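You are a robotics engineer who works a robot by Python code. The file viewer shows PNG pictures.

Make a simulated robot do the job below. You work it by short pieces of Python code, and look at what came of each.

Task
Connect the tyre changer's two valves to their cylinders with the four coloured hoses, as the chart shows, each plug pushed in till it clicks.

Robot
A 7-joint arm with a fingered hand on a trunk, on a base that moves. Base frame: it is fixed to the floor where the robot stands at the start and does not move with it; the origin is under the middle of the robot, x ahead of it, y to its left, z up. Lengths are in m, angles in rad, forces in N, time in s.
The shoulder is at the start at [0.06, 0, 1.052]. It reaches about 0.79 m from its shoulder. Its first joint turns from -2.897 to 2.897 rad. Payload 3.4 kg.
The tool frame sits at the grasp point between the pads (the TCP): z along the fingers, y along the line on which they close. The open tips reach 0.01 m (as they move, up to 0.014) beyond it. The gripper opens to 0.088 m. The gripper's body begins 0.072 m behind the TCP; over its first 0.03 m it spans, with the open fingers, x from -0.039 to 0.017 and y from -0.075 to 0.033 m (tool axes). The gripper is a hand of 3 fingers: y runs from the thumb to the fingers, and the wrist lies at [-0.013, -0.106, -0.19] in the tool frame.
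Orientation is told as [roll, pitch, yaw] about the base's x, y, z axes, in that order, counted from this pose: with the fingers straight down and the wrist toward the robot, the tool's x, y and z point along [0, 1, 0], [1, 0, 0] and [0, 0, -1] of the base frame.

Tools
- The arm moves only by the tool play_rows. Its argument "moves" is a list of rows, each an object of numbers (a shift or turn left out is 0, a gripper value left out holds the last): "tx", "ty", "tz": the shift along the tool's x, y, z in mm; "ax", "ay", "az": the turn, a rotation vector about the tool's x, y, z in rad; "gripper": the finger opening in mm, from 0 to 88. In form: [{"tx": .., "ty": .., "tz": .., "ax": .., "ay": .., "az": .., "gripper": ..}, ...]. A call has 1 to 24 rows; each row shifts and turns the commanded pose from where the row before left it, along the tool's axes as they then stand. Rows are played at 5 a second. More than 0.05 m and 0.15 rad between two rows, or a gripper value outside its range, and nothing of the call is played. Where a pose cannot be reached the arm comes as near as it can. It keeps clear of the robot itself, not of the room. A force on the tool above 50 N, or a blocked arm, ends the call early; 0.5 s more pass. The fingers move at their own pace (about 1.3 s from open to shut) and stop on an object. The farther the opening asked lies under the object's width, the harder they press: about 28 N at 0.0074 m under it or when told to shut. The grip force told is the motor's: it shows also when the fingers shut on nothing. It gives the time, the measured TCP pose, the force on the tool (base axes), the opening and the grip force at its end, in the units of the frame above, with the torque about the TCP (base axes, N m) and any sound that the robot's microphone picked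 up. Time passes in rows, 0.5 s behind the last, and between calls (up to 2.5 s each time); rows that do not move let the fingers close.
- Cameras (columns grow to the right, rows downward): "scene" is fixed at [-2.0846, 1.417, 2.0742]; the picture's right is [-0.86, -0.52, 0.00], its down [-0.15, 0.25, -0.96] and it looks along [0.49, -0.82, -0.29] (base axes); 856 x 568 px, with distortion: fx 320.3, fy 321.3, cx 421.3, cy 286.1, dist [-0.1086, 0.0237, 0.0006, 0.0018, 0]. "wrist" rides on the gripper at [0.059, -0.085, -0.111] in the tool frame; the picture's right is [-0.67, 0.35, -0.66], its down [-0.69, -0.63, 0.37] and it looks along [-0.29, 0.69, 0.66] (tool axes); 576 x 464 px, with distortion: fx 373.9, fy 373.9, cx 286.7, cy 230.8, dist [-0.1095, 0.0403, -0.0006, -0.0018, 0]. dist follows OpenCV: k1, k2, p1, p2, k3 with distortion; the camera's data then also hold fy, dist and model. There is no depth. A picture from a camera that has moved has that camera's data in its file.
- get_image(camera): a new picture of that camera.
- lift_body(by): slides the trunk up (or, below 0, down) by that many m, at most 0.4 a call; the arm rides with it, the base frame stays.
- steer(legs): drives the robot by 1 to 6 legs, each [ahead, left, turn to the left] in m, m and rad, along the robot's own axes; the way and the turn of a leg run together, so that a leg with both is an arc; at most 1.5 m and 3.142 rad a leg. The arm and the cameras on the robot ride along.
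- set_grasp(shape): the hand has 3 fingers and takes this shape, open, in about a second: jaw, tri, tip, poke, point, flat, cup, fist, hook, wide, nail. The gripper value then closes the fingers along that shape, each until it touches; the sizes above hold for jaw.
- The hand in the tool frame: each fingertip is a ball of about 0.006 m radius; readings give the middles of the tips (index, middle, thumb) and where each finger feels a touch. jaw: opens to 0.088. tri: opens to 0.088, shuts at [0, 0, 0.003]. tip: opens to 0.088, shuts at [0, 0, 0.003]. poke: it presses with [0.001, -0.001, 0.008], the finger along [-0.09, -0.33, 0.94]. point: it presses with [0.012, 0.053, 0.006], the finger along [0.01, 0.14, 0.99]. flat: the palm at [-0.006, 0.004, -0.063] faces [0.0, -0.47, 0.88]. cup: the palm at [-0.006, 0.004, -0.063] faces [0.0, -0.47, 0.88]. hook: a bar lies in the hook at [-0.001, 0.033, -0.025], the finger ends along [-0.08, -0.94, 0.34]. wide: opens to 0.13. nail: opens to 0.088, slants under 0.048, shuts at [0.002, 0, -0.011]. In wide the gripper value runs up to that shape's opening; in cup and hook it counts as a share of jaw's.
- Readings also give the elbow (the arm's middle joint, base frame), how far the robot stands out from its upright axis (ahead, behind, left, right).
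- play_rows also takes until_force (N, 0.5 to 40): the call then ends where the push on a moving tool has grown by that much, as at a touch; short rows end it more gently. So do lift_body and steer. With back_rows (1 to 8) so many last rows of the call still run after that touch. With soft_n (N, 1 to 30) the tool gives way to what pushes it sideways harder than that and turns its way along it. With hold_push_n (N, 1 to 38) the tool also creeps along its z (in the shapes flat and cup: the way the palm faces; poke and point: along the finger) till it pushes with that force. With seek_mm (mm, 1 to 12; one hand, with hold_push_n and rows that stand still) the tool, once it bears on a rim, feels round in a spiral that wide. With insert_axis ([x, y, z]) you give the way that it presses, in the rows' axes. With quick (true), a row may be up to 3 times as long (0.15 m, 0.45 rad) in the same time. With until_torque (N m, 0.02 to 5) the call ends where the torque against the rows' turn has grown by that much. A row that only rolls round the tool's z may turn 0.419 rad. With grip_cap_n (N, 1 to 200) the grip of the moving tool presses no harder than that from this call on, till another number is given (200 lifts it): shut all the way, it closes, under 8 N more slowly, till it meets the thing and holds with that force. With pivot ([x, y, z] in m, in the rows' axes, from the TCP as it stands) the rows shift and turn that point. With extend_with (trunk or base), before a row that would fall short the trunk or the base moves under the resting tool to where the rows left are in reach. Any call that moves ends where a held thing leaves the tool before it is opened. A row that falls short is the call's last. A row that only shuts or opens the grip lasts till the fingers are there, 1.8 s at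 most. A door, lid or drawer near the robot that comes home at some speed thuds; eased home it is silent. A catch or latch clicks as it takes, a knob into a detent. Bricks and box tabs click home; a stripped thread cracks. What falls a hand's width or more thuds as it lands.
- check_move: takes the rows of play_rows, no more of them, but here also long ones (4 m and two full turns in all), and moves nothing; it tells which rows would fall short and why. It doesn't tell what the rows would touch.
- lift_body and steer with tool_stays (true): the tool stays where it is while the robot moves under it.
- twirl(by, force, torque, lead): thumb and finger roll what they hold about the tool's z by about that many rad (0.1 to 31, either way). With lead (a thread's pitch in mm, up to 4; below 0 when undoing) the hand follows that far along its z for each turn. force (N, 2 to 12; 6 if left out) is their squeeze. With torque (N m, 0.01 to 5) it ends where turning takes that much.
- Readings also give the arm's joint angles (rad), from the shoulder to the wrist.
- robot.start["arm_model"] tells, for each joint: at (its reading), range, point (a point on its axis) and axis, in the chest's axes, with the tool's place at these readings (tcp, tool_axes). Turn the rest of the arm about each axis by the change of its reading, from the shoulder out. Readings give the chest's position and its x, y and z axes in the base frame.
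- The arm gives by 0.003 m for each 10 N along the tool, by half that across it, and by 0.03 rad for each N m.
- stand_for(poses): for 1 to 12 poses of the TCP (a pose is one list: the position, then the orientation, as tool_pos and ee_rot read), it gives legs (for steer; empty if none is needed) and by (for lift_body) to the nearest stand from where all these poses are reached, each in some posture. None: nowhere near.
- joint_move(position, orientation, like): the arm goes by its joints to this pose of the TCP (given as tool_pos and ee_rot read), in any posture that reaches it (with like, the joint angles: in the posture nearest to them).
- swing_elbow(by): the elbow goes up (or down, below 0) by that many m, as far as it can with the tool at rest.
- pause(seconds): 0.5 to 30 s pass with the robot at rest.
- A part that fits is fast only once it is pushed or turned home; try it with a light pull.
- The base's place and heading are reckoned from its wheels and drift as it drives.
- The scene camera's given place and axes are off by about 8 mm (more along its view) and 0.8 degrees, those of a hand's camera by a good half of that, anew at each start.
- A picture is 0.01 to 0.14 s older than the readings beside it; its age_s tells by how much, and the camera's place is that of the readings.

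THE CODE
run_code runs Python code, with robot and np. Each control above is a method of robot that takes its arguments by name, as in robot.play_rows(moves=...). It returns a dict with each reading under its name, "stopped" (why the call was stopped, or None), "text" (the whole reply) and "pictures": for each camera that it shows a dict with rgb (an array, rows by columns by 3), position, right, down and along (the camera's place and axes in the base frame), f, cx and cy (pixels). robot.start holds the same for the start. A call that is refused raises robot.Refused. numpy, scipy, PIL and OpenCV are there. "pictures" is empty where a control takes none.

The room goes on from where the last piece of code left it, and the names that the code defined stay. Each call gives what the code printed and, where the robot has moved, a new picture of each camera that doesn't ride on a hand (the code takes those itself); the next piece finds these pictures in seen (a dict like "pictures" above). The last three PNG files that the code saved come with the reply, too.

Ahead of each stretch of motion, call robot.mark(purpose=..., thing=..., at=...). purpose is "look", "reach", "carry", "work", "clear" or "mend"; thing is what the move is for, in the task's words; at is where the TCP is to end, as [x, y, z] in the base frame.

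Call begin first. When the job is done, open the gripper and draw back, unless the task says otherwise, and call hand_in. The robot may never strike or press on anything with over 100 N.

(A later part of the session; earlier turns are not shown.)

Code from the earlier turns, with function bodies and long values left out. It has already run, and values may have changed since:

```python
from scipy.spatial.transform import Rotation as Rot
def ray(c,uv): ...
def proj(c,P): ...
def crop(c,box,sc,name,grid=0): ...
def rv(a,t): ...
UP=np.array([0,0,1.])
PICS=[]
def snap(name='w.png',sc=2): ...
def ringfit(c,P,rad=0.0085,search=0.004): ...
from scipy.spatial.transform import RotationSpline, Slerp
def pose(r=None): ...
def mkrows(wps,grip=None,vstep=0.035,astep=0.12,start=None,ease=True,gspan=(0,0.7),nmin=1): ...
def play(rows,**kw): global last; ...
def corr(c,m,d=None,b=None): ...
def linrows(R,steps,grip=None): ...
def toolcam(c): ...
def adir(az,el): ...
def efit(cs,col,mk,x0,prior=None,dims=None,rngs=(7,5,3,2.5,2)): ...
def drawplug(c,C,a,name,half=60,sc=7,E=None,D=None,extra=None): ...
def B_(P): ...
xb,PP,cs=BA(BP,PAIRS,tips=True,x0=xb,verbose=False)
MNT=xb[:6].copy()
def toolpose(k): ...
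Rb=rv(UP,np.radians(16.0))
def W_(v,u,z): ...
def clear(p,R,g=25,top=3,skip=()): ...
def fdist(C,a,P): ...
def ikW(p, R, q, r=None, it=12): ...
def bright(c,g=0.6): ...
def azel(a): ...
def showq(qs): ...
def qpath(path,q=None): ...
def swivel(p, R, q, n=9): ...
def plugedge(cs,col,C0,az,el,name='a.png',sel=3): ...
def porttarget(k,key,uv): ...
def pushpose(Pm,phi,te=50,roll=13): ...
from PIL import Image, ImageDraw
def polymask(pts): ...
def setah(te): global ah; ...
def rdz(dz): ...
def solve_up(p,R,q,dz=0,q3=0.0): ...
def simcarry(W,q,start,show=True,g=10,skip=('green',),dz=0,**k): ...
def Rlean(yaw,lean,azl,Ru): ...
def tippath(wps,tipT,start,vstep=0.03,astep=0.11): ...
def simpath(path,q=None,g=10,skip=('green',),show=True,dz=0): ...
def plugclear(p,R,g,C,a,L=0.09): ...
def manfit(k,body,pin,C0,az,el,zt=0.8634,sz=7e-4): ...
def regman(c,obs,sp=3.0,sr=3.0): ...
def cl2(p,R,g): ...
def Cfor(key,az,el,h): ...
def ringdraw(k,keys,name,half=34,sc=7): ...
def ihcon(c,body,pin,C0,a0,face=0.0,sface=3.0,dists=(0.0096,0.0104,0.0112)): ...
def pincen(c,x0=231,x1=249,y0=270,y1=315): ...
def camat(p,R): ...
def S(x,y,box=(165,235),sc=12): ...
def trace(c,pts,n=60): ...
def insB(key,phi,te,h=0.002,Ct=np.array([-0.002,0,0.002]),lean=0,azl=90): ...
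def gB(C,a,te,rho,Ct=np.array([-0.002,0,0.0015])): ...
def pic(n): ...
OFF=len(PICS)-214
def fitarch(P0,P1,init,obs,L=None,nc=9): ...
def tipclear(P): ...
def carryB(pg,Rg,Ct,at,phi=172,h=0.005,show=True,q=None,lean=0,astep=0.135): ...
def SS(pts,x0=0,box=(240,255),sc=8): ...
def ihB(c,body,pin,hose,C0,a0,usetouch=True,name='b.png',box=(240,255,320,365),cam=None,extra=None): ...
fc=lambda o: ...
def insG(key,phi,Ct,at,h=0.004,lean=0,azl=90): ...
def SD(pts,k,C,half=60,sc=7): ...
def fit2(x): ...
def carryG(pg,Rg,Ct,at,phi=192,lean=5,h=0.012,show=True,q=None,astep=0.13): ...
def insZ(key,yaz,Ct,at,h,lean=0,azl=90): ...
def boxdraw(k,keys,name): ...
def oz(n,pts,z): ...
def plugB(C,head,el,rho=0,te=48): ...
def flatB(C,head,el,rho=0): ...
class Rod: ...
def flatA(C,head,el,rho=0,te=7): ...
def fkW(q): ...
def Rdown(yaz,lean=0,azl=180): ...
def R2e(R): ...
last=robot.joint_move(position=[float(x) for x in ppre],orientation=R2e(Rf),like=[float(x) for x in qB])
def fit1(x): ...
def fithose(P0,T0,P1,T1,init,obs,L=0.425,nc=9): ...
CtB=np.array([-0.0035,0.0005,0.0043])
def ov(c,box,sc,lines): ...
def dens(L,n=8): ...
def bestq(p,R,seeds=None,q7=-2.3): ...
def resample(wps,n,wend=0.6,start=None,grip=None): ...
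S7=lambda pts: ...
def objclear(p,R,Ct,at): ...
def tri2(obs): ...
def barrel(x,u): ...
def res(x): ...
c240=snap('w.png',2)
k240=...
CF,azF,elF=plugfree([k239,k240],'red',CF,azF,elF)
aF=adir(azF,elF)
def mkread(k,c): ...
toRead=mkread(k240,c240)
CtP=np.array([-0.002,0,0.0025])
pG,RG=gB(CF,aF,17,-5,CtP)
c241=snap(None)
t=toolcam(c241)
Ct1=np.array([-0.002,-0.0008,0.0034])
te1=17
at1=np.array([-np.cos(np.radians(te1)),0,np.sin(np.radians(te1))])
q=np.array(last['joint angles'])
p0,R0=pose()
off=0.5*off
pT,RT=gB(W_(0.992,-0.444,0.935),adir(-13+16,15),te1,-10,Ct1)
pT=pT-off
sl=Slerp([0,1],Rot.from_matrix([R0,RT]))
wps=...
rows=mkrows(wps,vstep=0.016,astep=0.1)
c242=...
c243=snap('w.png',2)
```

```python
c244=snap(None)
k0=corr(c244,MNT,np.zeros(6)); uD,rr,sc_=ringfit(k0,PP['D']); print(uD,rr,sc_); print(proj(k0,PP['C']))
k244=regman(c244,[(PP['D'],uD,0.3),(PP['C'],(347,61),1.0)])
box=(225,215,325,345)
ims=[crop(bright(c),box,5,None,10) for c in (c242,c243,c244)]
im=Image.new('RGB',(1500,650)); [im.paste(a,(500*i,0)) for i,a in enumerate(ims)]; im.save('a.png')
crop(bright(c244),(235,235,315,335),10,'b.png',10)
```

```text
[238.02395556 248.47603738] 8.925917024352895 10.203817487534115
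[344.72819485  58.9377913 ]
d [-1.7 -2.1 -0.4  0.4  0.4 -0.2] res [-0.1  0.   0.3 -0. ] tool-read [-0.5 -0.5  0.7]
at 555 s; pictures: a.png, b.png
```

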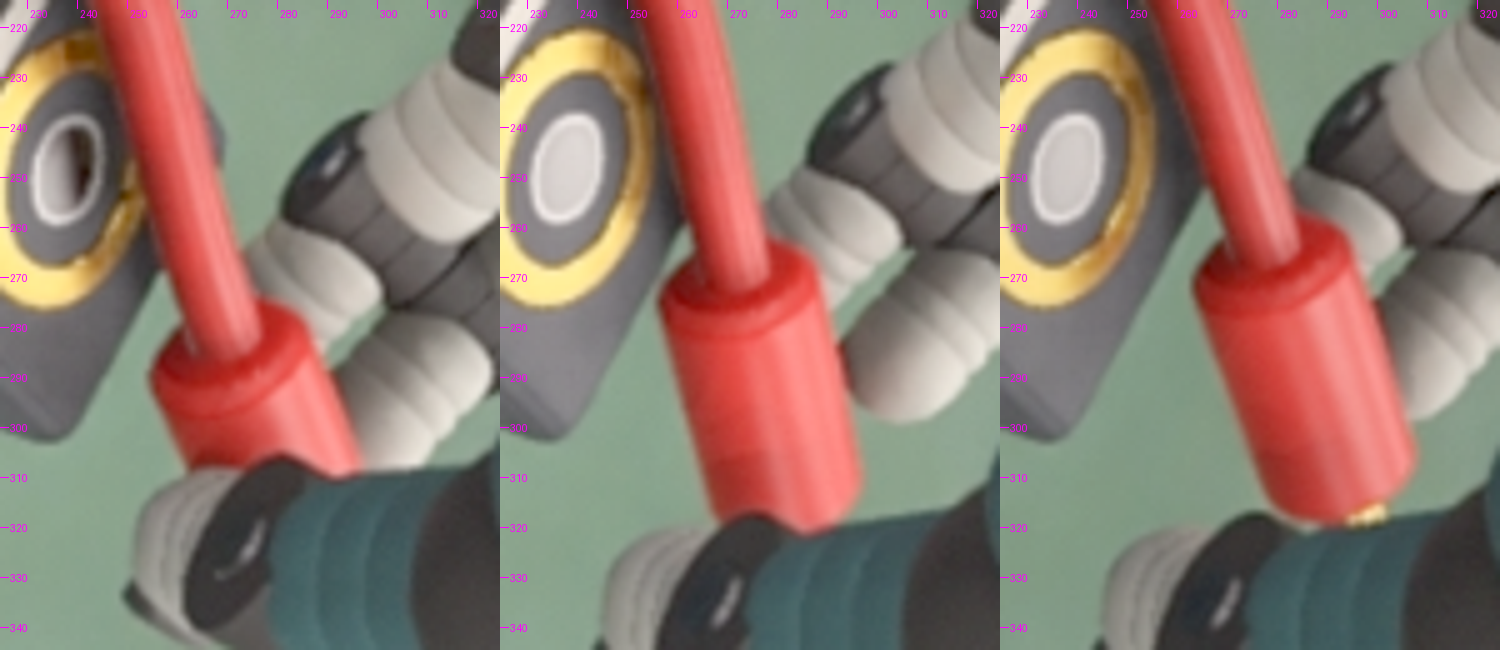

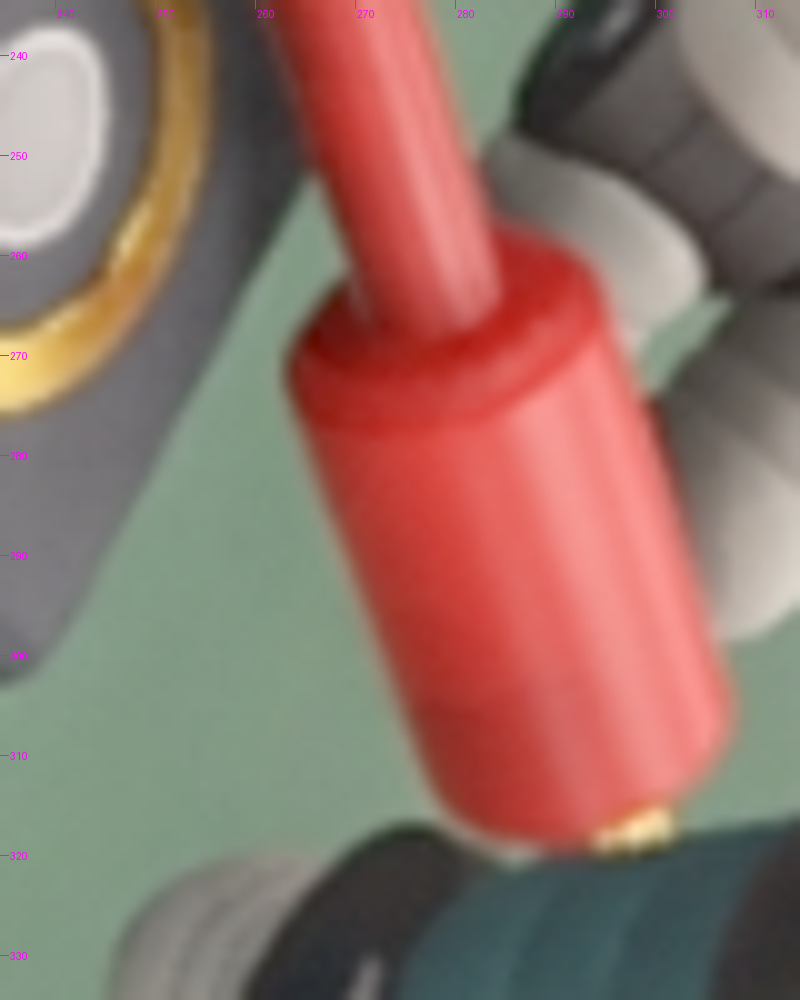

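```python
c245=snap(None)
k245=regman(c245,[(PP['D'],uD,0.3),(PP['C'],(347,61),1.0)])
box=(225,215,325,345)
ims=[crop(bright(c),box,5,None,10) for c in (c244,c245)]
im=Image.new('RGB',(1000,650)); [im.paste(a,(500*i,0)) for i,a in enumerate(ims)]; im.save('a.png')
crop(bright(c245),(0,0,400,380),3,'w.png',20)
```

```text
d [-1.7 -2.1 -0.4  0.4  0.4 -0.2] res [-0.1  0.   0.3 -0. ] tool-read [-0.5 -0.5  0.7]
at 555 s; pictures: a.png, w.png
```

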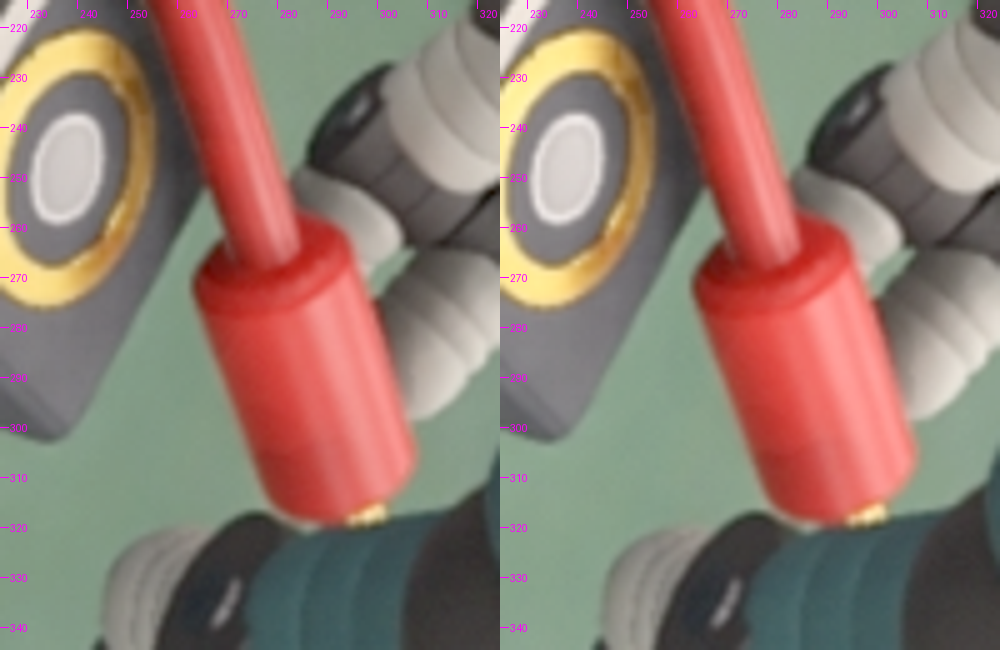

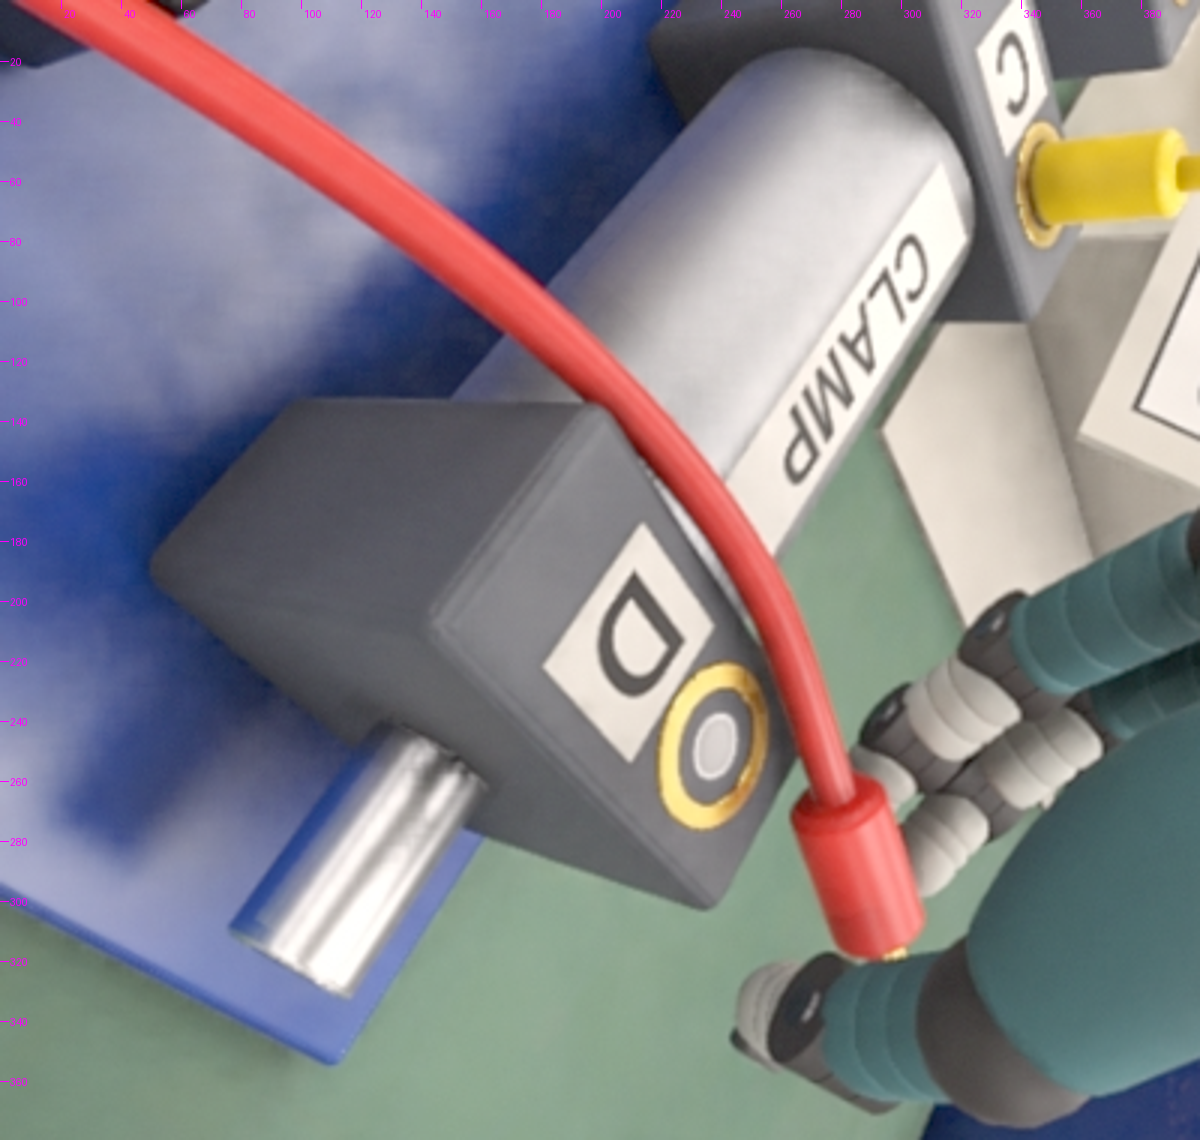

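```python
t=toolcam(c245)
occ=np.zeros((464,576),bool); occ[318:,240:]=True; t['occ']=occ
def fitT(t,C0,a0,prior=None,name='b.png',rngs=(6,4,3,2.5,2)):
    a0=a0/np.linalg.norm(a0); e2=np.array([0,1.,0]); e2=e2-a0*(e2@a0); e2/=np.linalg.norm(e2); e3=np.cross(a0,e2)
    def mk(x): a=a0+np.radians(x[3])*e2+np.radians(x[4])*e3; return [(C0+x[:3]*1e-3,a/np.linalg.norm(a))]
    x,e=efit([t],'red',mk,np.zeros(5),prior=(lambda x:prior(*mk(x)[0])) if prior else None,rngs=rngs); C,a=mk(x)[0]
    if name: drawplug(t,C,a,name,E=efit.E[0])
    print('C',(C*1e3).round(1),'a',a.round(3),'te',np.degrees(np.arctan2(a[2],abs(a[0]))).round(1),'err',round(e,3)); return C,a
v=ray(t,np.array([285.5,288.])); C0=t['position']+v*0.158; print(C0)
Cx,ax_=fitT(t,C0,np.array([-0.85,-0.1,0.5]))
tips=np.array([[0.0048,0.0163,0.003],[-0.0093,0.017,0.003],[0,-0.0176,0.0025]])
print([round(fdist(Cx,ax_,P)*1e3,1) for P in tips])
pr,Rr=toolpose(k245); print(B_(pr+Rr@Cx),azel(Rr@ax_))
```

```text
[ 0.00107641  0.00522695 -0.00120674]
C [ 1.7  4.9 -2. ] a [-0.883 -0.099  0.459] te 27.5 err 0.152
[np.float64(12.8), np.float64(13.3), np.float64(22.2)]
[ 0.987  -0.4379  0.9359] (-21, 6)
at 555 s; pictures: b.png
```

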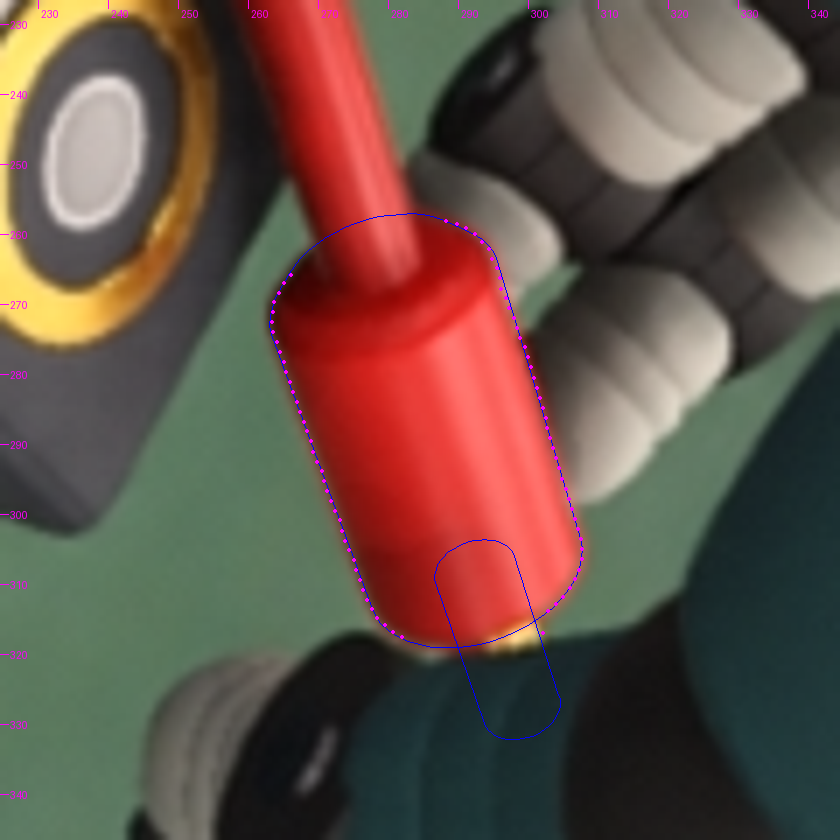

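```python
def pivot_to(C,a,te,Ct,base):
    p,R=base; th=np.radians(te)-np.arctan2(a[2],-a[0])
    for sg in (1,-1):
        Q=Rot.from_rotvec([0,sg*th,0]).as_matrix(); b=Q.T@a
        if abs(np.arctan2(b[2],-b[0])-np.radians(te))<1e-3: return p+R@C-R@Q@Ct,R@Q
CtQ=np.array([-0.0035,0.0045,0.0043])
pQ,RQ=pivot_to(Cx,ax_,49,CtQ,(pr,Rr)); print(B_(pQ),azel(RQ[:,2]),fc(clear(pQ,RQ,22,4)))
pQ,RQ=pivot_to(Cx,ax_,49,CtQ,pose())
rows=mkrows([(pQ,RQ)],astep=0.09); q=simpath(mkrows.path,g=22,skip=())
print(robot.check_move(moves=rows)['text'][:100])
```

```text
[ 0.9805 -0.4407  0.9363] (-23, -36) [(1.6, 'blkD', 'index'), (12.9, 'barrel', 'index'), (25.0, 'tray', 'cam'), (31.9, 'rodD', 'thumb')]
[ 0.9879 -0.4426  0.9352] [ 0.57  1.02  0.24  0.83  0.49  0.96 -2.24] 0.0 0.0 dq 0.08 [(7.1, 'blkD', 'index'), (21.6, 'barrel', 'index')]
[ 0.9868 -0.4422  0.9353] [ 0.61  0.97  0.28  0.95  0.52  0.87 -2.33] 0.0 0.0 dq 0.12 [(6.1, 'blkD', 'index'), (20.6, 'barrel', 'index')]
[ 0.9854 -0.4418  0.9354] [ 0.65  0.93  0.33  1.06  0.56  0.78 -2.44] 0.0 0.0 dq 0.11 [(5.0, 'blkD', 'index'), (19.1, 'barrel', 'index')]
[ 0.9841 -0.4413  0.9355] [ 0.71  0.9   0.4   1.16  0.61  0.7  -2.56] 0.0 0.0 dq 0.12 [(3.9, 'blkD', 'index'), (17.3, 'barrel', 'index')]
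[ 0.9827 -0.4408  0.9355] [ 0.77  0.88  0.47  1.24  0.66  0.62 -2.68] 0.0 0.0 dq 0.13 [(3.0, 'blkD', 'index'), (15.2, 'barrel', 'index')]
[ 0.9816 -0.4404  0.9356] [ 0.83  0.88  0.54  1.3   0.7   0.56 -2.8 ] 0.0 0.0 dq 0.12 [(2.3, 'blkD', 'index'), (13.4, 'barrel', 'index')]
[ 0.9809 -0.4402  0.9357] [ 0.87  0.89  0.57  1.33  0.73  0.53 -2.86] 0.0 0.0 dq 0.06 [(1.9, 'blkD', 'index'), (12.5, 'barrel', 'index')]
every row is in reach
fingertips at the last pose, as now bent (base frame): [[1.065, -0.136, 0.926]
at 555 s; pictures: scene
```

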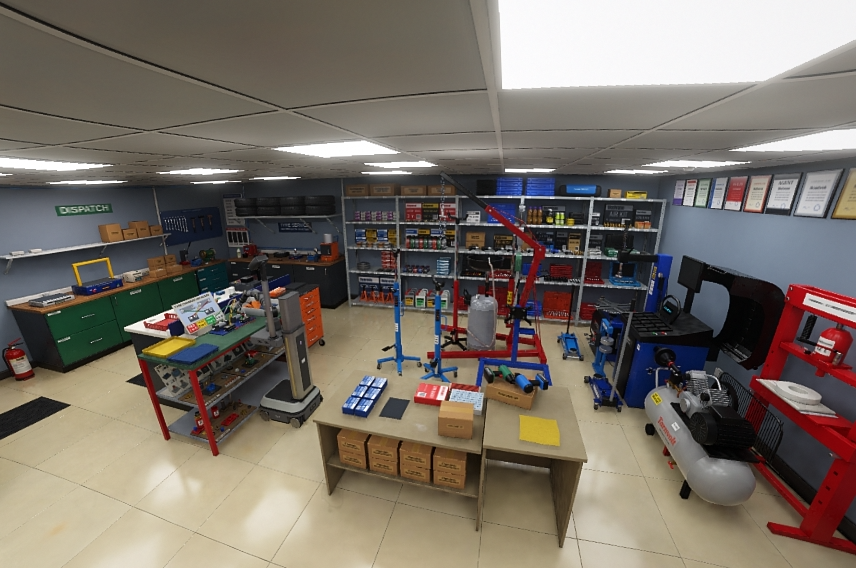

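```python
def rollabout(p,R,C,a,deg):
    Q=rv(a,np.radians(deg)); return C+Q@(p-C),Q@R
for deg in (0,5,9):
  for dz in (0,0.002):
    pQ,RQ=pivot_to(Cx,ax_,48,CtQ,(pr,Rr)); pQ,RQ=rollabout(pQ,RQ,pr+Rr@Cx,Rr@ax_,deg); pQ=pQ+dz*UP
    print(deg,dz,RQ[2,1].round(2),fc(clear(pQ,RQ,22,3)),fc(clear(pQ,RQ,9,2)),[(float(a),b.tolist()) for a,b in bestq(pQ,RQ,q7=-2.7)])
```

```text
0 0 -0.16 [(1.6, 'blkD', 'index'), (13.3, 'barrel', 'index'), (26.8, 'tray', 'cam')] [(-0.3, 'blkD', 'index'), (13.3, 'barrel', 'index')] [(0.38, [0.99, 0.97, 0.8, 1.32, 0.36, 0.49, -2.62])]
0 0.002 -0.16 [(2.7, 'blkD', 'index'), (15.0, 'barrel', 'index'), (28.1, 'tray', 'cam')] [(1.3, 'blkD', 'index'), (15.1, 'barrel', 'index')] [(0.39, [0.99, 0.97, 0.8, 1.32, 0.36, 0.49, -2.62])]
5 0 -0.08 [(2.5, 'blkD', 'index'), (15.5, 'barrel', 'index'), (17.1, 'tray', 'cam')] [(0.4, 'blkD', 'index'), (15.3, 'barrel', 'index')] [(0.76, [1.18, 1.24, 1.2, 1.3, -0.28, 0.51, -2.25])]
5 0.002 -0.08 [(3.7, 'blkD', 'index'), (17.2, 'barrel', 'index'), (18.2, 'tray', 'cam')] [(2.0, 'blkD', 'index'), (17.0, 'barrel', 'index')] [(0.76, [1.18, 1.23, 1.2, 1.3, -0.28, 0.51, -2.25])]
9 0 -0.01 [(2.5, 'blkD', 'thumb'), (10.6, 'tray', 'cam'), (17.0, 'barrel', 'index')] [(0.9, 'blkD', 'index'), (10.6, 'tray', 'cam')] [(0.66, [1.19, 1.26, 1.2, 1.28, -0.16, 0.53, -2.34])]
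9 0.002 -0.01 [(4.3, 'blkD', 'index'), (11.4, 'tray', 'cam'), (18.6, 'barrel', 'index')] [(2.6, 'blkD', 'index'), (11.4, 'tray', 'cam')] [(0.66, [1.19, 1.26, 1.2, 1.28, -0.16, 0.53, -2.34])]
at 555 s; pictures: none, as the robot has not moved
```

```python
p0,R0=pose()
pQ,RQ=pivot_to(Cx,ax_,48,CtQ,(p0,R0)); pQ,RQ=rollabout(pQ,RQ,p0+R0@Cx,R0@ax_,6); pQ=pQ+0.001*UP
rows=mkrows([(pQ,RQ)],astep=0.08)
robot.mark(purpose='mend',thing='red hose plug (steeper grip)',at=[float(x) for x in pQ])
play(rows,until_force=3)
c246=snap(None)
t=toolcam(c246); t['occ']=occ
drawplug(bright(t),CtQ,np.array([-0.665,-0.1,0.74]),'a.png')
Cx,ax_=fitT(t,CtQ,np.array([-0.665,-0.1,0.74]))
print([round(fdist(Cx,ax_,P)*1e3,1) for P in tips])
```

```text
stopped None
time_s 556.8
tool_pos [1.0639, -0.1527, 0.9359]
ee_rot [-0.921, 0.067, 1.581]
contact_force [0.4, 1.2, -1.0]
moment [-0.01, -0.01, -0.03]
finger_gap 0.0196
grasp_force 0.1
fingertips [[0.0047, 0.0157, 0.0043], [-0.0093, 0.0171, 0.0032], [0.0003, -0.0176, 0.0034]]
joint angles [0.869, 0.923, 0.559, 1.276, 0.799, 0.621, -2.866]
elbow [0.6339, -0.2415, 1.1884]
   joints allow a turn about the tool's z of: [1.047, -2.269]
   robot x, y, heading: [0.3829, -0.1507, 0.276]
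   chest position: [0.3791, -0.1478, 1.0537]
C [ 0.4  4.7 -2.8] a [-0.75  -0.11   0.653] te 41.1 err 0.13
[np.float64(13.6), np.float64(13.6), np.float64(22.1)]
at 557 s; pictures: scene, a.png, b.png
```

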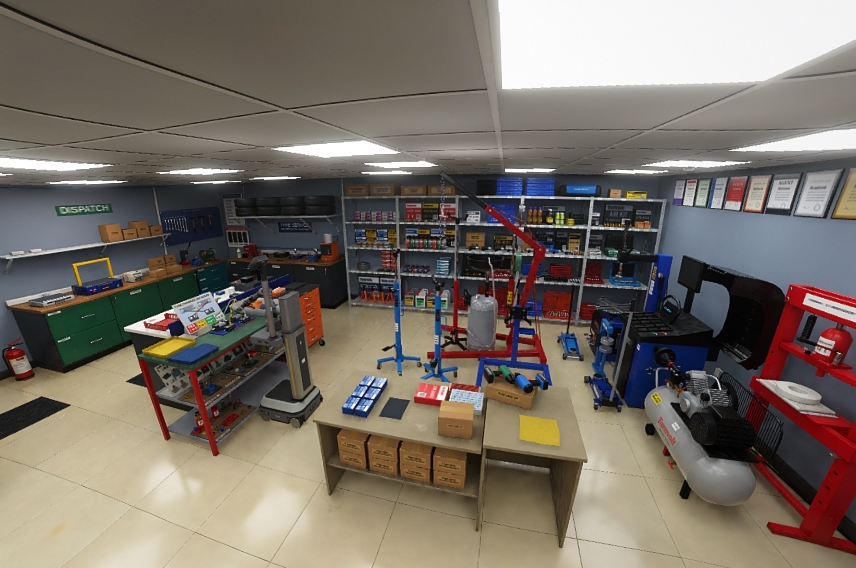

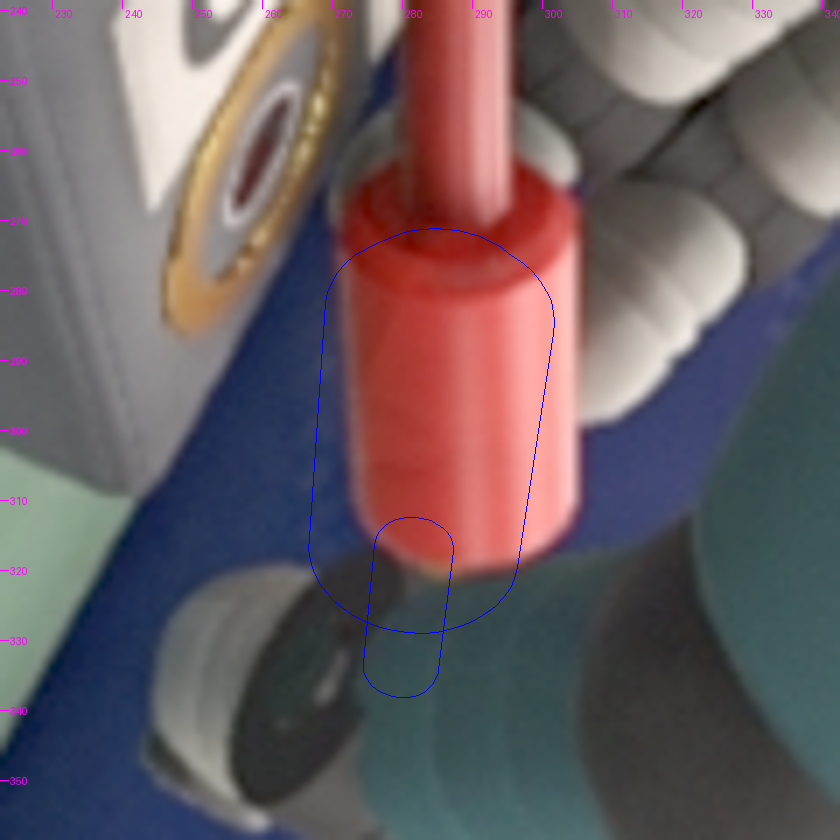

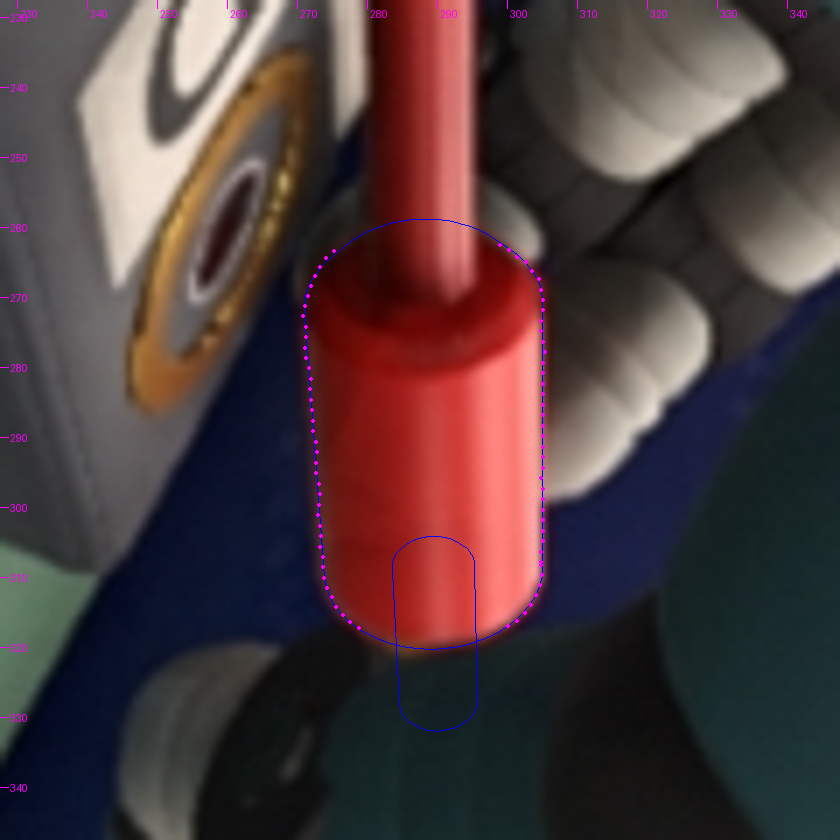

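```python
t=toolcam(c243); t['occ']=occ
Cy,ay_=fitT(t,np.array([0.002,0.003,0.0]),np.array([-0.85,-0.15,0.5]),name='a.png')
pr,Rr=toolpose(k245); print('free',B_(pr+Rr@Cy),azel(Rr@ay_))
p2,R2=pose(); print('now',B_(p2+R2@Cx),azel(R2@ax_))
c247=snap('w.png',2)
for n in range(len(PICS)-OFF):
    try: c=pic(n)
    except: continue
    r=c['r']
    if 'touch' in r and 150<n<229 and r['grasp_force']>15: print(n,round(r['time_s'],1),r['finger_gap'],r['fingertips'],r['touch'])
```

```text
C [2.1 3.7 2.5] a [-0.837 -0.13   0.532] te 32.5 err 0.144
free [ 0.9885 -0.4402  0.9321] (-23, 1)
now [ 0.9795 -0.4347  0.9369] (-21, 12)
156 361.2 0.0067 [[0.0081, 0.0094, 0.0025], [-0.0085, 0.0089, 0.0044], [-0.0027, -0.0089, 0.0026]] [[0.0072, 0.0059, 0.0032], [-0.008, 0.0075, 0.0007], [-0.0006, -0.0059, 0.0022]]
158 365.7 0.0057 [[0.0053, 0.0105, 0.0032], [-0.0081, 0.0074, 0.0026], [0.0013, -0.0094, 0.0022]] [[0.0046, 0.009, 0.0043], [-0.0074, 0.0053, 0.0009], [0.0007, -0.0066, 0.0013]]
159 367.8 0.0072 [[0.0053, 0.0105, 0.0032], [-0.0099, 0.0061, 0.002], [0.0, -0.0092, 0.0019]] [[0.0049, 0.0064, 0.0043], [-0.0073, 0.0057, 0.0005], [-0.0006, -0.0053, 0.0017]]
166 384.5 0.0101 [[0.0042, 0.0127, 0.0029], [-0.0087, 0.0094, 0.0014], [0.0012, -0.0087, 0.0019]] [[0.0035, 0.0087, 0.0027], [-0.0056, 0.0069, -0.0009], [0.0013, -0.0054, 0.0021]]
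190 436.3 0.0091 [[0.0056, 0.0107, 0.0036], [-0.009, 0.0095, 0.0034], [-0.0001, -0.0089, 0.0009]] [[0.0063, 0.0079, 0.0031], [-0.0068, 0.0071, -0.0003], [0.0005, -0.0054, 0.0008]]
209 477.7 0.0096 [[0.0042, 0.0081, 0.0034], [-0.0098, 0.0108, 0.002], [-0.0004, -0.0099, 0.0016]] [[0.004, 0.0058, 0.004], [-0.0089, 0.0083, 0.0024], [-0.0012, -0.0063, 0.002]]
210 477.7 0.0096 [[0.0042, 0.0081, 0.0034], [-0.0098, 0.0108, 0.002], [-0.0004, -0.0099, 0.0016]] [[0.004, 0.0058, 0.004], [-0.0089, 0.0083, 0.0024], [-0.0012, -0.0063, 0.002]]
216 488.3 0.0089 [[0.0035, 0.0101, 0.0031], [-0.0101, 0.0101, 0.0027], [0.0003, -0.0091, 0.0018]] [[0.0034, 0.0065, 0.0029], [-0.0074, 0.0066, 0.0044], [-0.0001, -0.0053, 0.002]]
218 495.1 0.0008 [[0.0042, -0.003, 0.0003], [-0.0115, 0.0156, 0.0066], [-0.0037, -0.001, -0.0004]] [None, [-0.0099, 0.0129, 0.0062], [-0.0013, 0.0013, -0.0001]]
219 496.4 0.0008 [[0.0042, -0.003, 0.0003], [-0.0115, 0.0156, 0.0066], [-0.0037, -0.001, -0.0004]] [None, [-0.0102, 0.0127, 0.0058], [-0.0018, 0.0011, 0.0008]]
220 498.4 0.0004 [[0.0046, -0.0027, -0.0001], [-0.0123, 0.0154, 0.0066], [-0.0027, 0.0013, 0.0001]] [None, [-0.0103, 0.0133, 0.0063], [-0.0018, 0.0021, -0.0001]]
221 499.8 0.0008 [[0.0044, -0.0053, -0.0008], [-0.0064, 0.0183, 0.0067], [-0.0053, -0.0002, 0.0002]] [[0.0011, 0.0072, -0.0056], [-0.0052, 0.0145, 0.0068], [-0.0034, 0.0021, 0.0001]]
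222 501.1 0.0009 [[0.0035, -0.0065, -0.0015], [-0.0064, 0.0183, 0.0067], [-0.0052, 0.0005, -0.0012]] [[0.0018, 0.0073, -0.0065], [-0.0049, 0.0151, 0.0063], [-0.0033, 0.0028, -0.0011]]
223 502.2 0.0009 [[0.0035, -0.0065, -0.0015], [-0.0064, 0.0183, 0.0067], [-0.0044, 0.0004, -0.0001]] [None, [-0.0051, 0.0153, 0.0054], [-0.0032, 0.0019, -0.001]]
at 557 s; pictures: a.png, w.png
```

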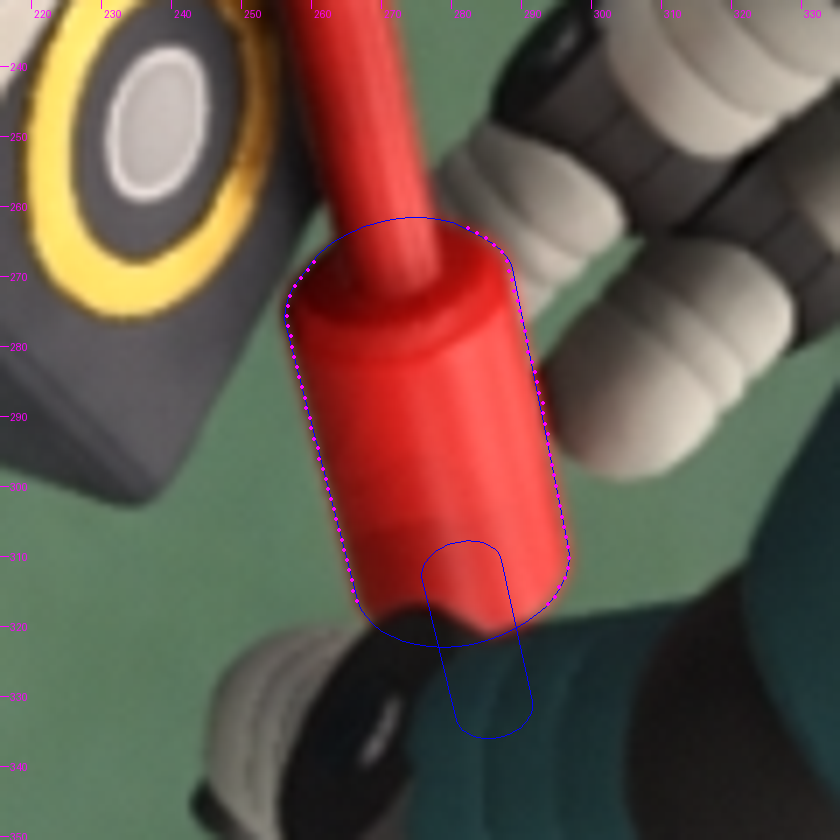

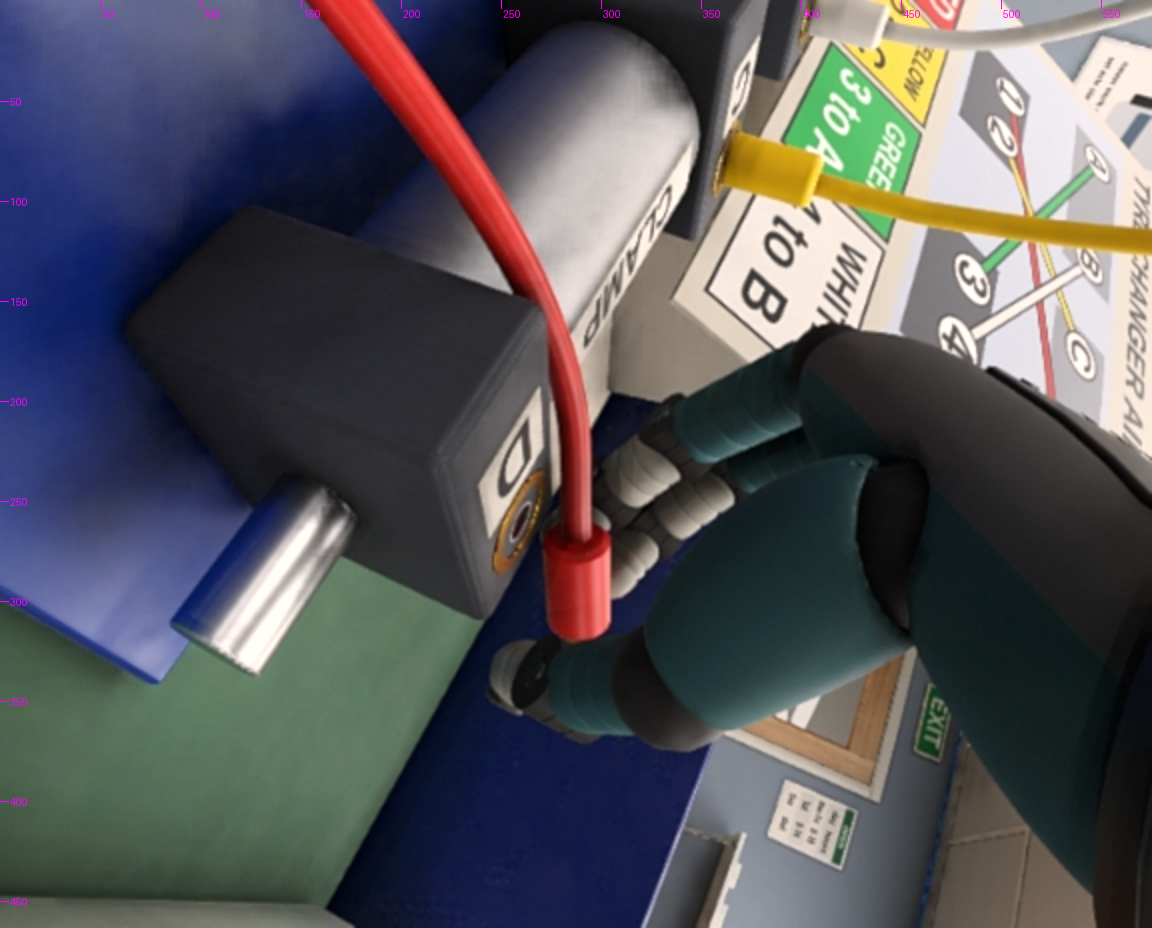

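```python
for C,h in (((0.990,-0.394,0.925),4),((0.997,-0.394,0.923),4),((0.997,-0.402,0.923),1),((0.997,-0.383,0.923),9)):
  for el in (3,-3,-9):
    o=[]
    for rho in (-10,-3):
        p,R=gB(W_(*C),adir(h+16+5,el),48,rho,CtB); b=bestq(p,R,q7=-2.7); o.append((rho,[(a,b_[:4],c[:3]) for a,b_,c in fc(clear(p,R,22,3))],(float(b[0][0]),float(b[0][1][3])) if b else None))
    print(C,el,o)
```

```text
(0.99, -0.394, 0.925) 3 [(-10, [(-2.3, 'barr', 'ind'), (4.4, 'blkD', 'thu'), (10.6, 'tray', 'cam')], (0.45, 0.98)), (-3, [(-2.2, 'tray', 'cam'), (2.1, 'barr', 'ind'), (2.1, 'blkD', 'thu')], (0.25, 0.86))]
(0.99, -0.394, 0.925) -3 [(-10, [(0.3, 'barr', 'ind'), (5.8, 'blkD', 'thu'), (17.6, 'blkC', 'ind')], (0.56, 0.84)), (-3, [(3.4, 'blkD', 'thu'), (4.3, 'barr', 'ind'), (10.2, 'tray', 'cam')], (0.4, 0.71))]
(0.99, -0.394, 0.925) -9 [(-10, [(2.6, 'barr', 'ind'), (7.3, 'blkD', 'thu'), (17.9, 'blkC', 'ind')], (0.58, 0.62)), (-3, [(4.8, 'blkD', 'thu'), (6.3, 'barr', 'ind'), (19.5, 'blkC', 'ind')], (0.36, 0.4))]
(0.997, -0.394, 0.923) 3 [(-10, [(-0.8, 'barr', 'ind'), (5.5, 'blkD', 'thu'), (9.1, 'tray', 'cam')], (0.45, 0.92)), (-3, [(-3.4, 'tray', 'cam'), (3.0, 'blkD', 'thu'), (3.1, 'barr', 'ind')], (0.43, 0.79))]
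(0.997, -0.394, 0.923) -3 [(-10, [(1.6, 'barr', 'ind'), (7.7, 'blkD', 'thu'), (16.8, 'blkC', 'mid')], (0.55, 0.76)), (-3, [(5.2, 'blkD', 'thu'), (5.8, 'barr', 'ind'), (8.5, 'tray', 'cam')], (0.53, 0.6))]
(0.997, -0.394, 0.923) -9 [(-10, [(4.1, 'barr', 'ind'), (9.9, 'blkD', 'thu'), (17.4, 'blkC', 'mid')], (0.44, 0.48)), (-3, [(7.3, 'blkD', 'thu'), (8.5, 'barr', 'ind'), (18.9, 'blkC', 'ind')], None)]
(0.997, -0.402, 0.923) 3 [(-10, [(0.3, 'barr', 'ind'), (3.5, 'blkD', 'thu'), (8.5, 'tray', 'cam')], (0.27, 0.96)), (-3, [(-4.1, 'tray', 'cam'), (1.4, 'blkD', 'thu'), (4.1, 'barr', 'ind')], (0.46, 0.85))]
(0.997, -0.402, 0.923) -3 [(-10, [(2.6, 'barr', 'ind'), (5.8, 'blkD', 'thu'), (21.5, 'tray', 'cam')], (0.59, 0.81)), (-3, [(3.6, 'blkD', 'thu'), (6.8, 'barr', 'ind'), (7.8, 'tray', 'cam')], (0.57, 0.68))]
(0.997, -0.402, 0.923) -9 [(-10, [(5.1, 'barr', 'ind'), (7.6, 'blkD', 'thu'), (23.8, 'blkC', 'mid')], (0.53, 0.56)), (-3, [(5.7, 'blkD', 'thu'), (9.4, 'barr', 'ind'), (21.5, 'tray', 'cam')], None)]
(0.997, -0.383, 0.923) 3 [(-10, [(-2.3, 'barr', 'ind'), (8.7, 'blkC', 'mid'), (9.0, 'tray', 'cam')], (0.38, 0.83)), (-3, [(-3.4, 'tray', 'cam'), (1.8, 'barr', 'ind'), (8.0, 'blkD', 'thu')], (0.37, 0.65))]
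(0.997, -0.383, 0.923) -3 [(-10, [(0.2, 'barr', 'ind'), (9.4, 'blkC', 'ind'), (13.8, 'blkD', 'thu')], (0.48, 0.64)), (-3, [(4.5, 'barr', 'ind'), (8.7, 'tray', 'cam'), (10.5, 'blkC', 'ind')], (0.29, 0.33))]
(0.997, -0.383, 0.923) -9 [(-10, [(2.8, 'barr', 'ind'), (9.5, 'blkC', 'ind'), (16.2, 'blkD', 'thu')], None), (-3, [(7.1, 'barr', 'ind'), (11.1, 'blkC', 'ind'), (12.9, 'blkD', 'thu')], None)]
at 557 s; pictures: none, as the robot has not moved
```

```python
Cd=np.array([-0.0001,0.0005,-0.0019]); ad=np.array([-0.75,-0.11,0.653]); ad/=np.linalg.norm(ad)
p0,R0=pose()
pF,RT=gB(W_(0.994,-0.396,0.9248),adir(3+16+5,-3),48,-5,CtB)
pF=pF+RT[:,1]*0.001
pT=W_(0.998,-0.398,0.929)-RT@Cd
sl=Slerp([0,1],Rot.from_matrix([R0,RT]))
wps=[(W_(0.993,-0.431,0.941),sl(0.15).as_matrix()),(W_(1.001,-0.410,0.937),sl(0.7).as_matrix()),(W_(0.998,-0.398,0.929),RT)]
rows,path=tippath(wps,Cd,(p0,R0),vstep=0.012,astep=0.1)
q=np.array(last['joint angles'])
for p,R in path:
    q,e,er,P=ikW(p,R,q,it=15); print(B_(p+R@Cd),azel(R@ad),q.round(2),round(e*1e3,1),fc(clear(p,R,11,2)),objclear(p,R,Cd,ad))
print(fc(clear(pT,RT,26,3)),fc(clear(pF,RT,26,3)),B_(pF-pT))
rows2=[dict(gripper=25.0)]+linrows(RT,[(pF-pT)/2]*2)
ck=robot.check_move(moves=rows+rows2)['text']; print(ck[:80])
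if ck.startswith('every row'):
    robot.mark(purpose='mend',thing='red hose plug, to the crest of the cylinder for a steeper grip',at=[float(x) for x in pT])
    play([dict(gripper=0.0)],grip_cap_n=4)
    c248=snap(None)
    if last['finger_gap']>0.003:
        play(rows+rows2)
    c249=snap('w.png',2)
```

```text
[ 0.9843 -0.4371  0.9388] (-20, 12) [ 0.85  0.93  0.54  1.24  0.78  0.65 -2.84] 0.0 [(5.6, 'blkD', 'index'), (18.4, 'tray', 'cam')] (1.7, 'blkD', -0.037)
[ 0.9919 -0.4326  0.9409] (-18, 11) [ 0.8   0.96  0.51  1.16  0.74  0.7  -2.8 ] 0.0 [(12.9, 'blkD', 'thumb'), (20.1, 'tray', 'cam')] (4.6, 'blkD', -0.037)
[ 0.9957 -0.4251  0.9406] (-14, 10) [ 0.76  1.    0.48  1.06  0.69  0.81 -2.75] 0.0 [(15.6, 'blkD', 'thumb'), (19.8, 'tray', 'cam')] (7.8, 'blkD', -0.037)
[ 0.9988 -0.4169  0.939 ] (-9, 8) [ 0.71  1.06  0.45  0.92  0.64  0.93 -2.71] 0.0 [(17.2, 'blkD', 'thumb'), (19.4, 'tray', 'cam')] (11.0, 'blkD', -0.025)
[ 1.0012 -0.409   0.9366] (-4, 7) [ 0.65  1.14  0.42  0.76  0.59  1.07 -2.68] 0.0 [(18.1, 'blkD', 'thumb'), (18.9, 'tray', 'cam')] (11.0, 'barrel', -0.037)
[ 0.9997 -0.4019  0.9321] (0, 5) [ 0.61  1.21  0.41  0.62  0.56  1.19 -2.66] 0.0 [(15.2, 'blkD', 'thumb'), (16.9, 'tray', 'cam')] (7.0, 'barrel', -0.037)
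[ 0.998 -0.398  0.929] (2, 4) [ 0.59  1.26  0.4   0.54  0.54  1.25 -2.66] 0.0 [(12.9, 'barrel', 'index'), (12.9, 'blkD', 'thumb')] (4.0, 'barrel', -0.037)
[(12.4, 'barrel', 'index'), (13.4, 'blkD', 'thumb'), (15.3, 'tray', 'cam')] [(4.9, 'barrel', 'index'), (5.0, 'blkD', 'thumb'), (14.4, 'tray', 'cam')] [-0.0109  0.0022 -0.0023]
every row is in reach
fingertips at the last pose, as now bent (base frame): [[1
stopped None
time_s 558.0
tool_pos [1.0638, -0.1529, 0.9356]
ee_rot [-0.921, 0.065, 1.581]
contact_force [-0.3, -0.6, 0.7]
moment [-0.01, 0.03, 0.02]
finger_gap 0.0078
grasp_force 4.0
fingertips [[0.0046, 0.0057, 0.003], [-0.0084, 0.0101, 0.0024], [-0.0006, -0.0089, 0.0013]]
joint angles [0.869, 0.925, 0.559, 1.274, 0.799, 0.623, -2.866]
elbow [0.6339, -0.2415, 1.1884]
   mean force: [0.06, 0.05, 0.08]
   touch: [[0.0052, 0.0087, -0.0115], -, -]
   joints allow a turn about the tool's z of: [1.047, -2.269]
   robot x, y, heading: [0.3829, -0.1507, 0.276]
   chest position: [0.3792, -0.1477, 1.0537]
stopped None
time_s 561.3
tool_pos [1.0611, -0.1075, 0.9251]
ee_rot [-0.793, 0.087, 1.997]
contact_force [0.4, 0.2, -1.2]
moment [0.0, -0.02, 0.01]
finger_gap 0.0218
grasp_force 0.1
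fingertips [[0.0056, 0.018, 0.0044], [-0.0093, 0.0183, 0.0038], [0.0002, -0.0188, 0.0034]]
joint angles [0.644, 1.173, 0.428, 0.717, 0.552, 1.178, -2.716]
elbow [0.6788, -0.2078, 1.1274]
   joints allow a turn about the tool's z of: [1.222, -0.349]
   robot x, y, heading: [0.3829, -0.1507, 0.276]
   chest position: [0.3792, -0.1477, 1.0537]
at 561 s; pictures: scene, w.png
```

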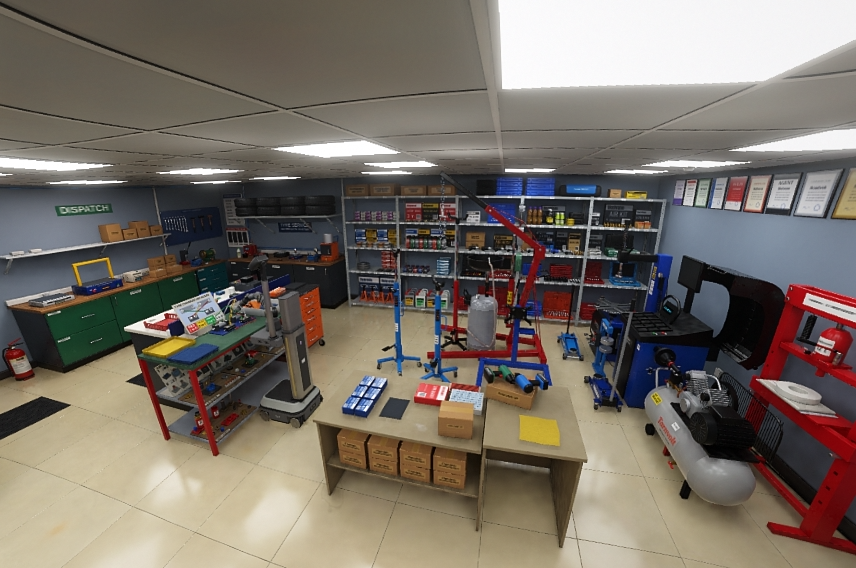

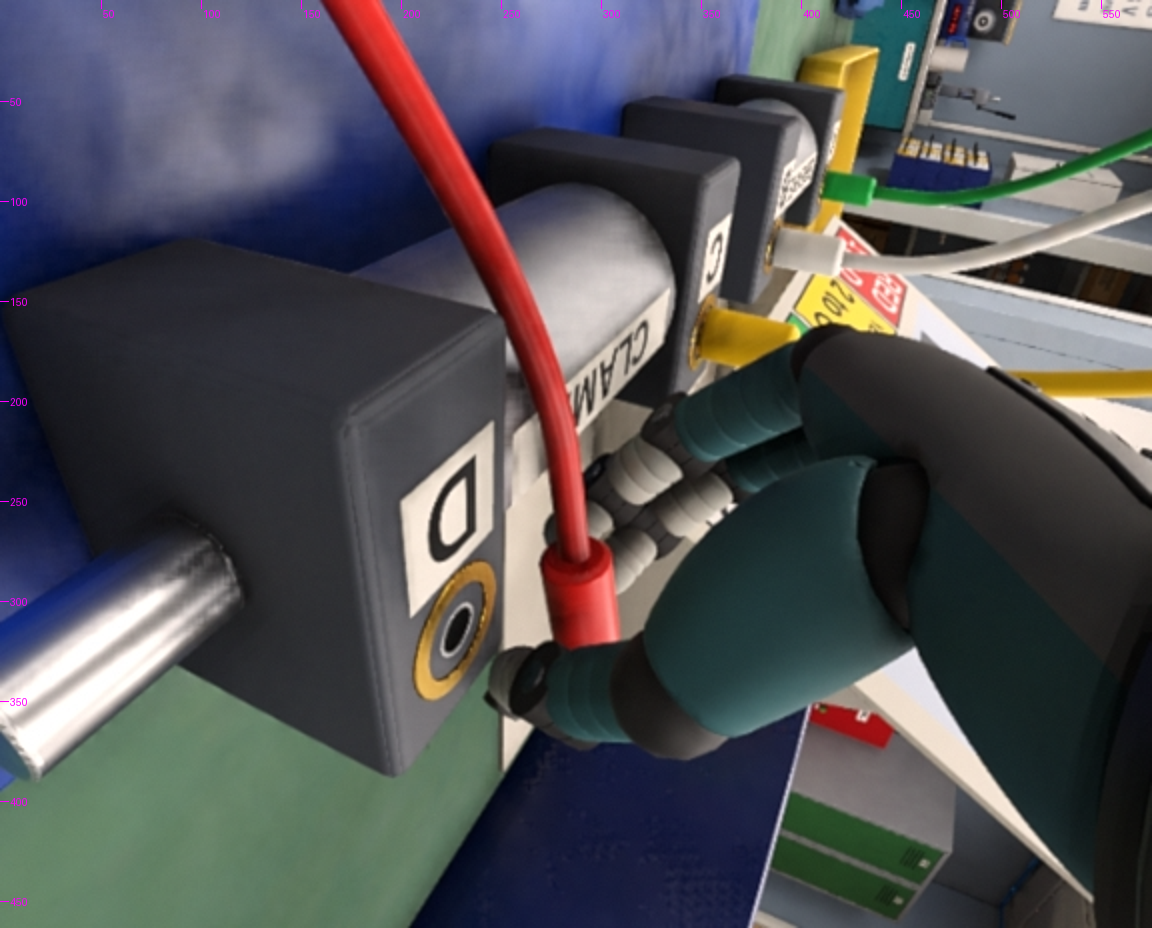

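```python
c250=snap(None)
box=(235,235,335,345)
ims=[crop(bright(c),box,5,None,10) for c in (c248,c249,c250)]
im=Image.new('RGB',(1500,550)); [im.paste(a,(500*i,0)) for i,a in enumerate(ims)]; im.save('a.png')
t=toolcam(c250); occ=np.zeros((464,576),bool); occ[321:,240:]=True; occ[318:,305:]=True; t['occ']=occ
v=ray(t,np.array([290.,302.])); C0=t['position']+v*0.148; print(C0)
Cx,ax_=fitT(t,C0,np.array([-0.8,-0.05,0.6]))
p2,R2=pose(); print('now',B_(p2+R2@Cx),azel(R2@ax_))
```

```text
[ 0.00033186 -0.00409434 -0.00809464]
C [-0.9  0.1 -5.2] a [-0.804 -0.124  0.581] te 35.9 err 0.191
now [ 0.9873 -0.3958  0.9294] (2, 10)
at 561 s; pictures: a.png, b.png
```

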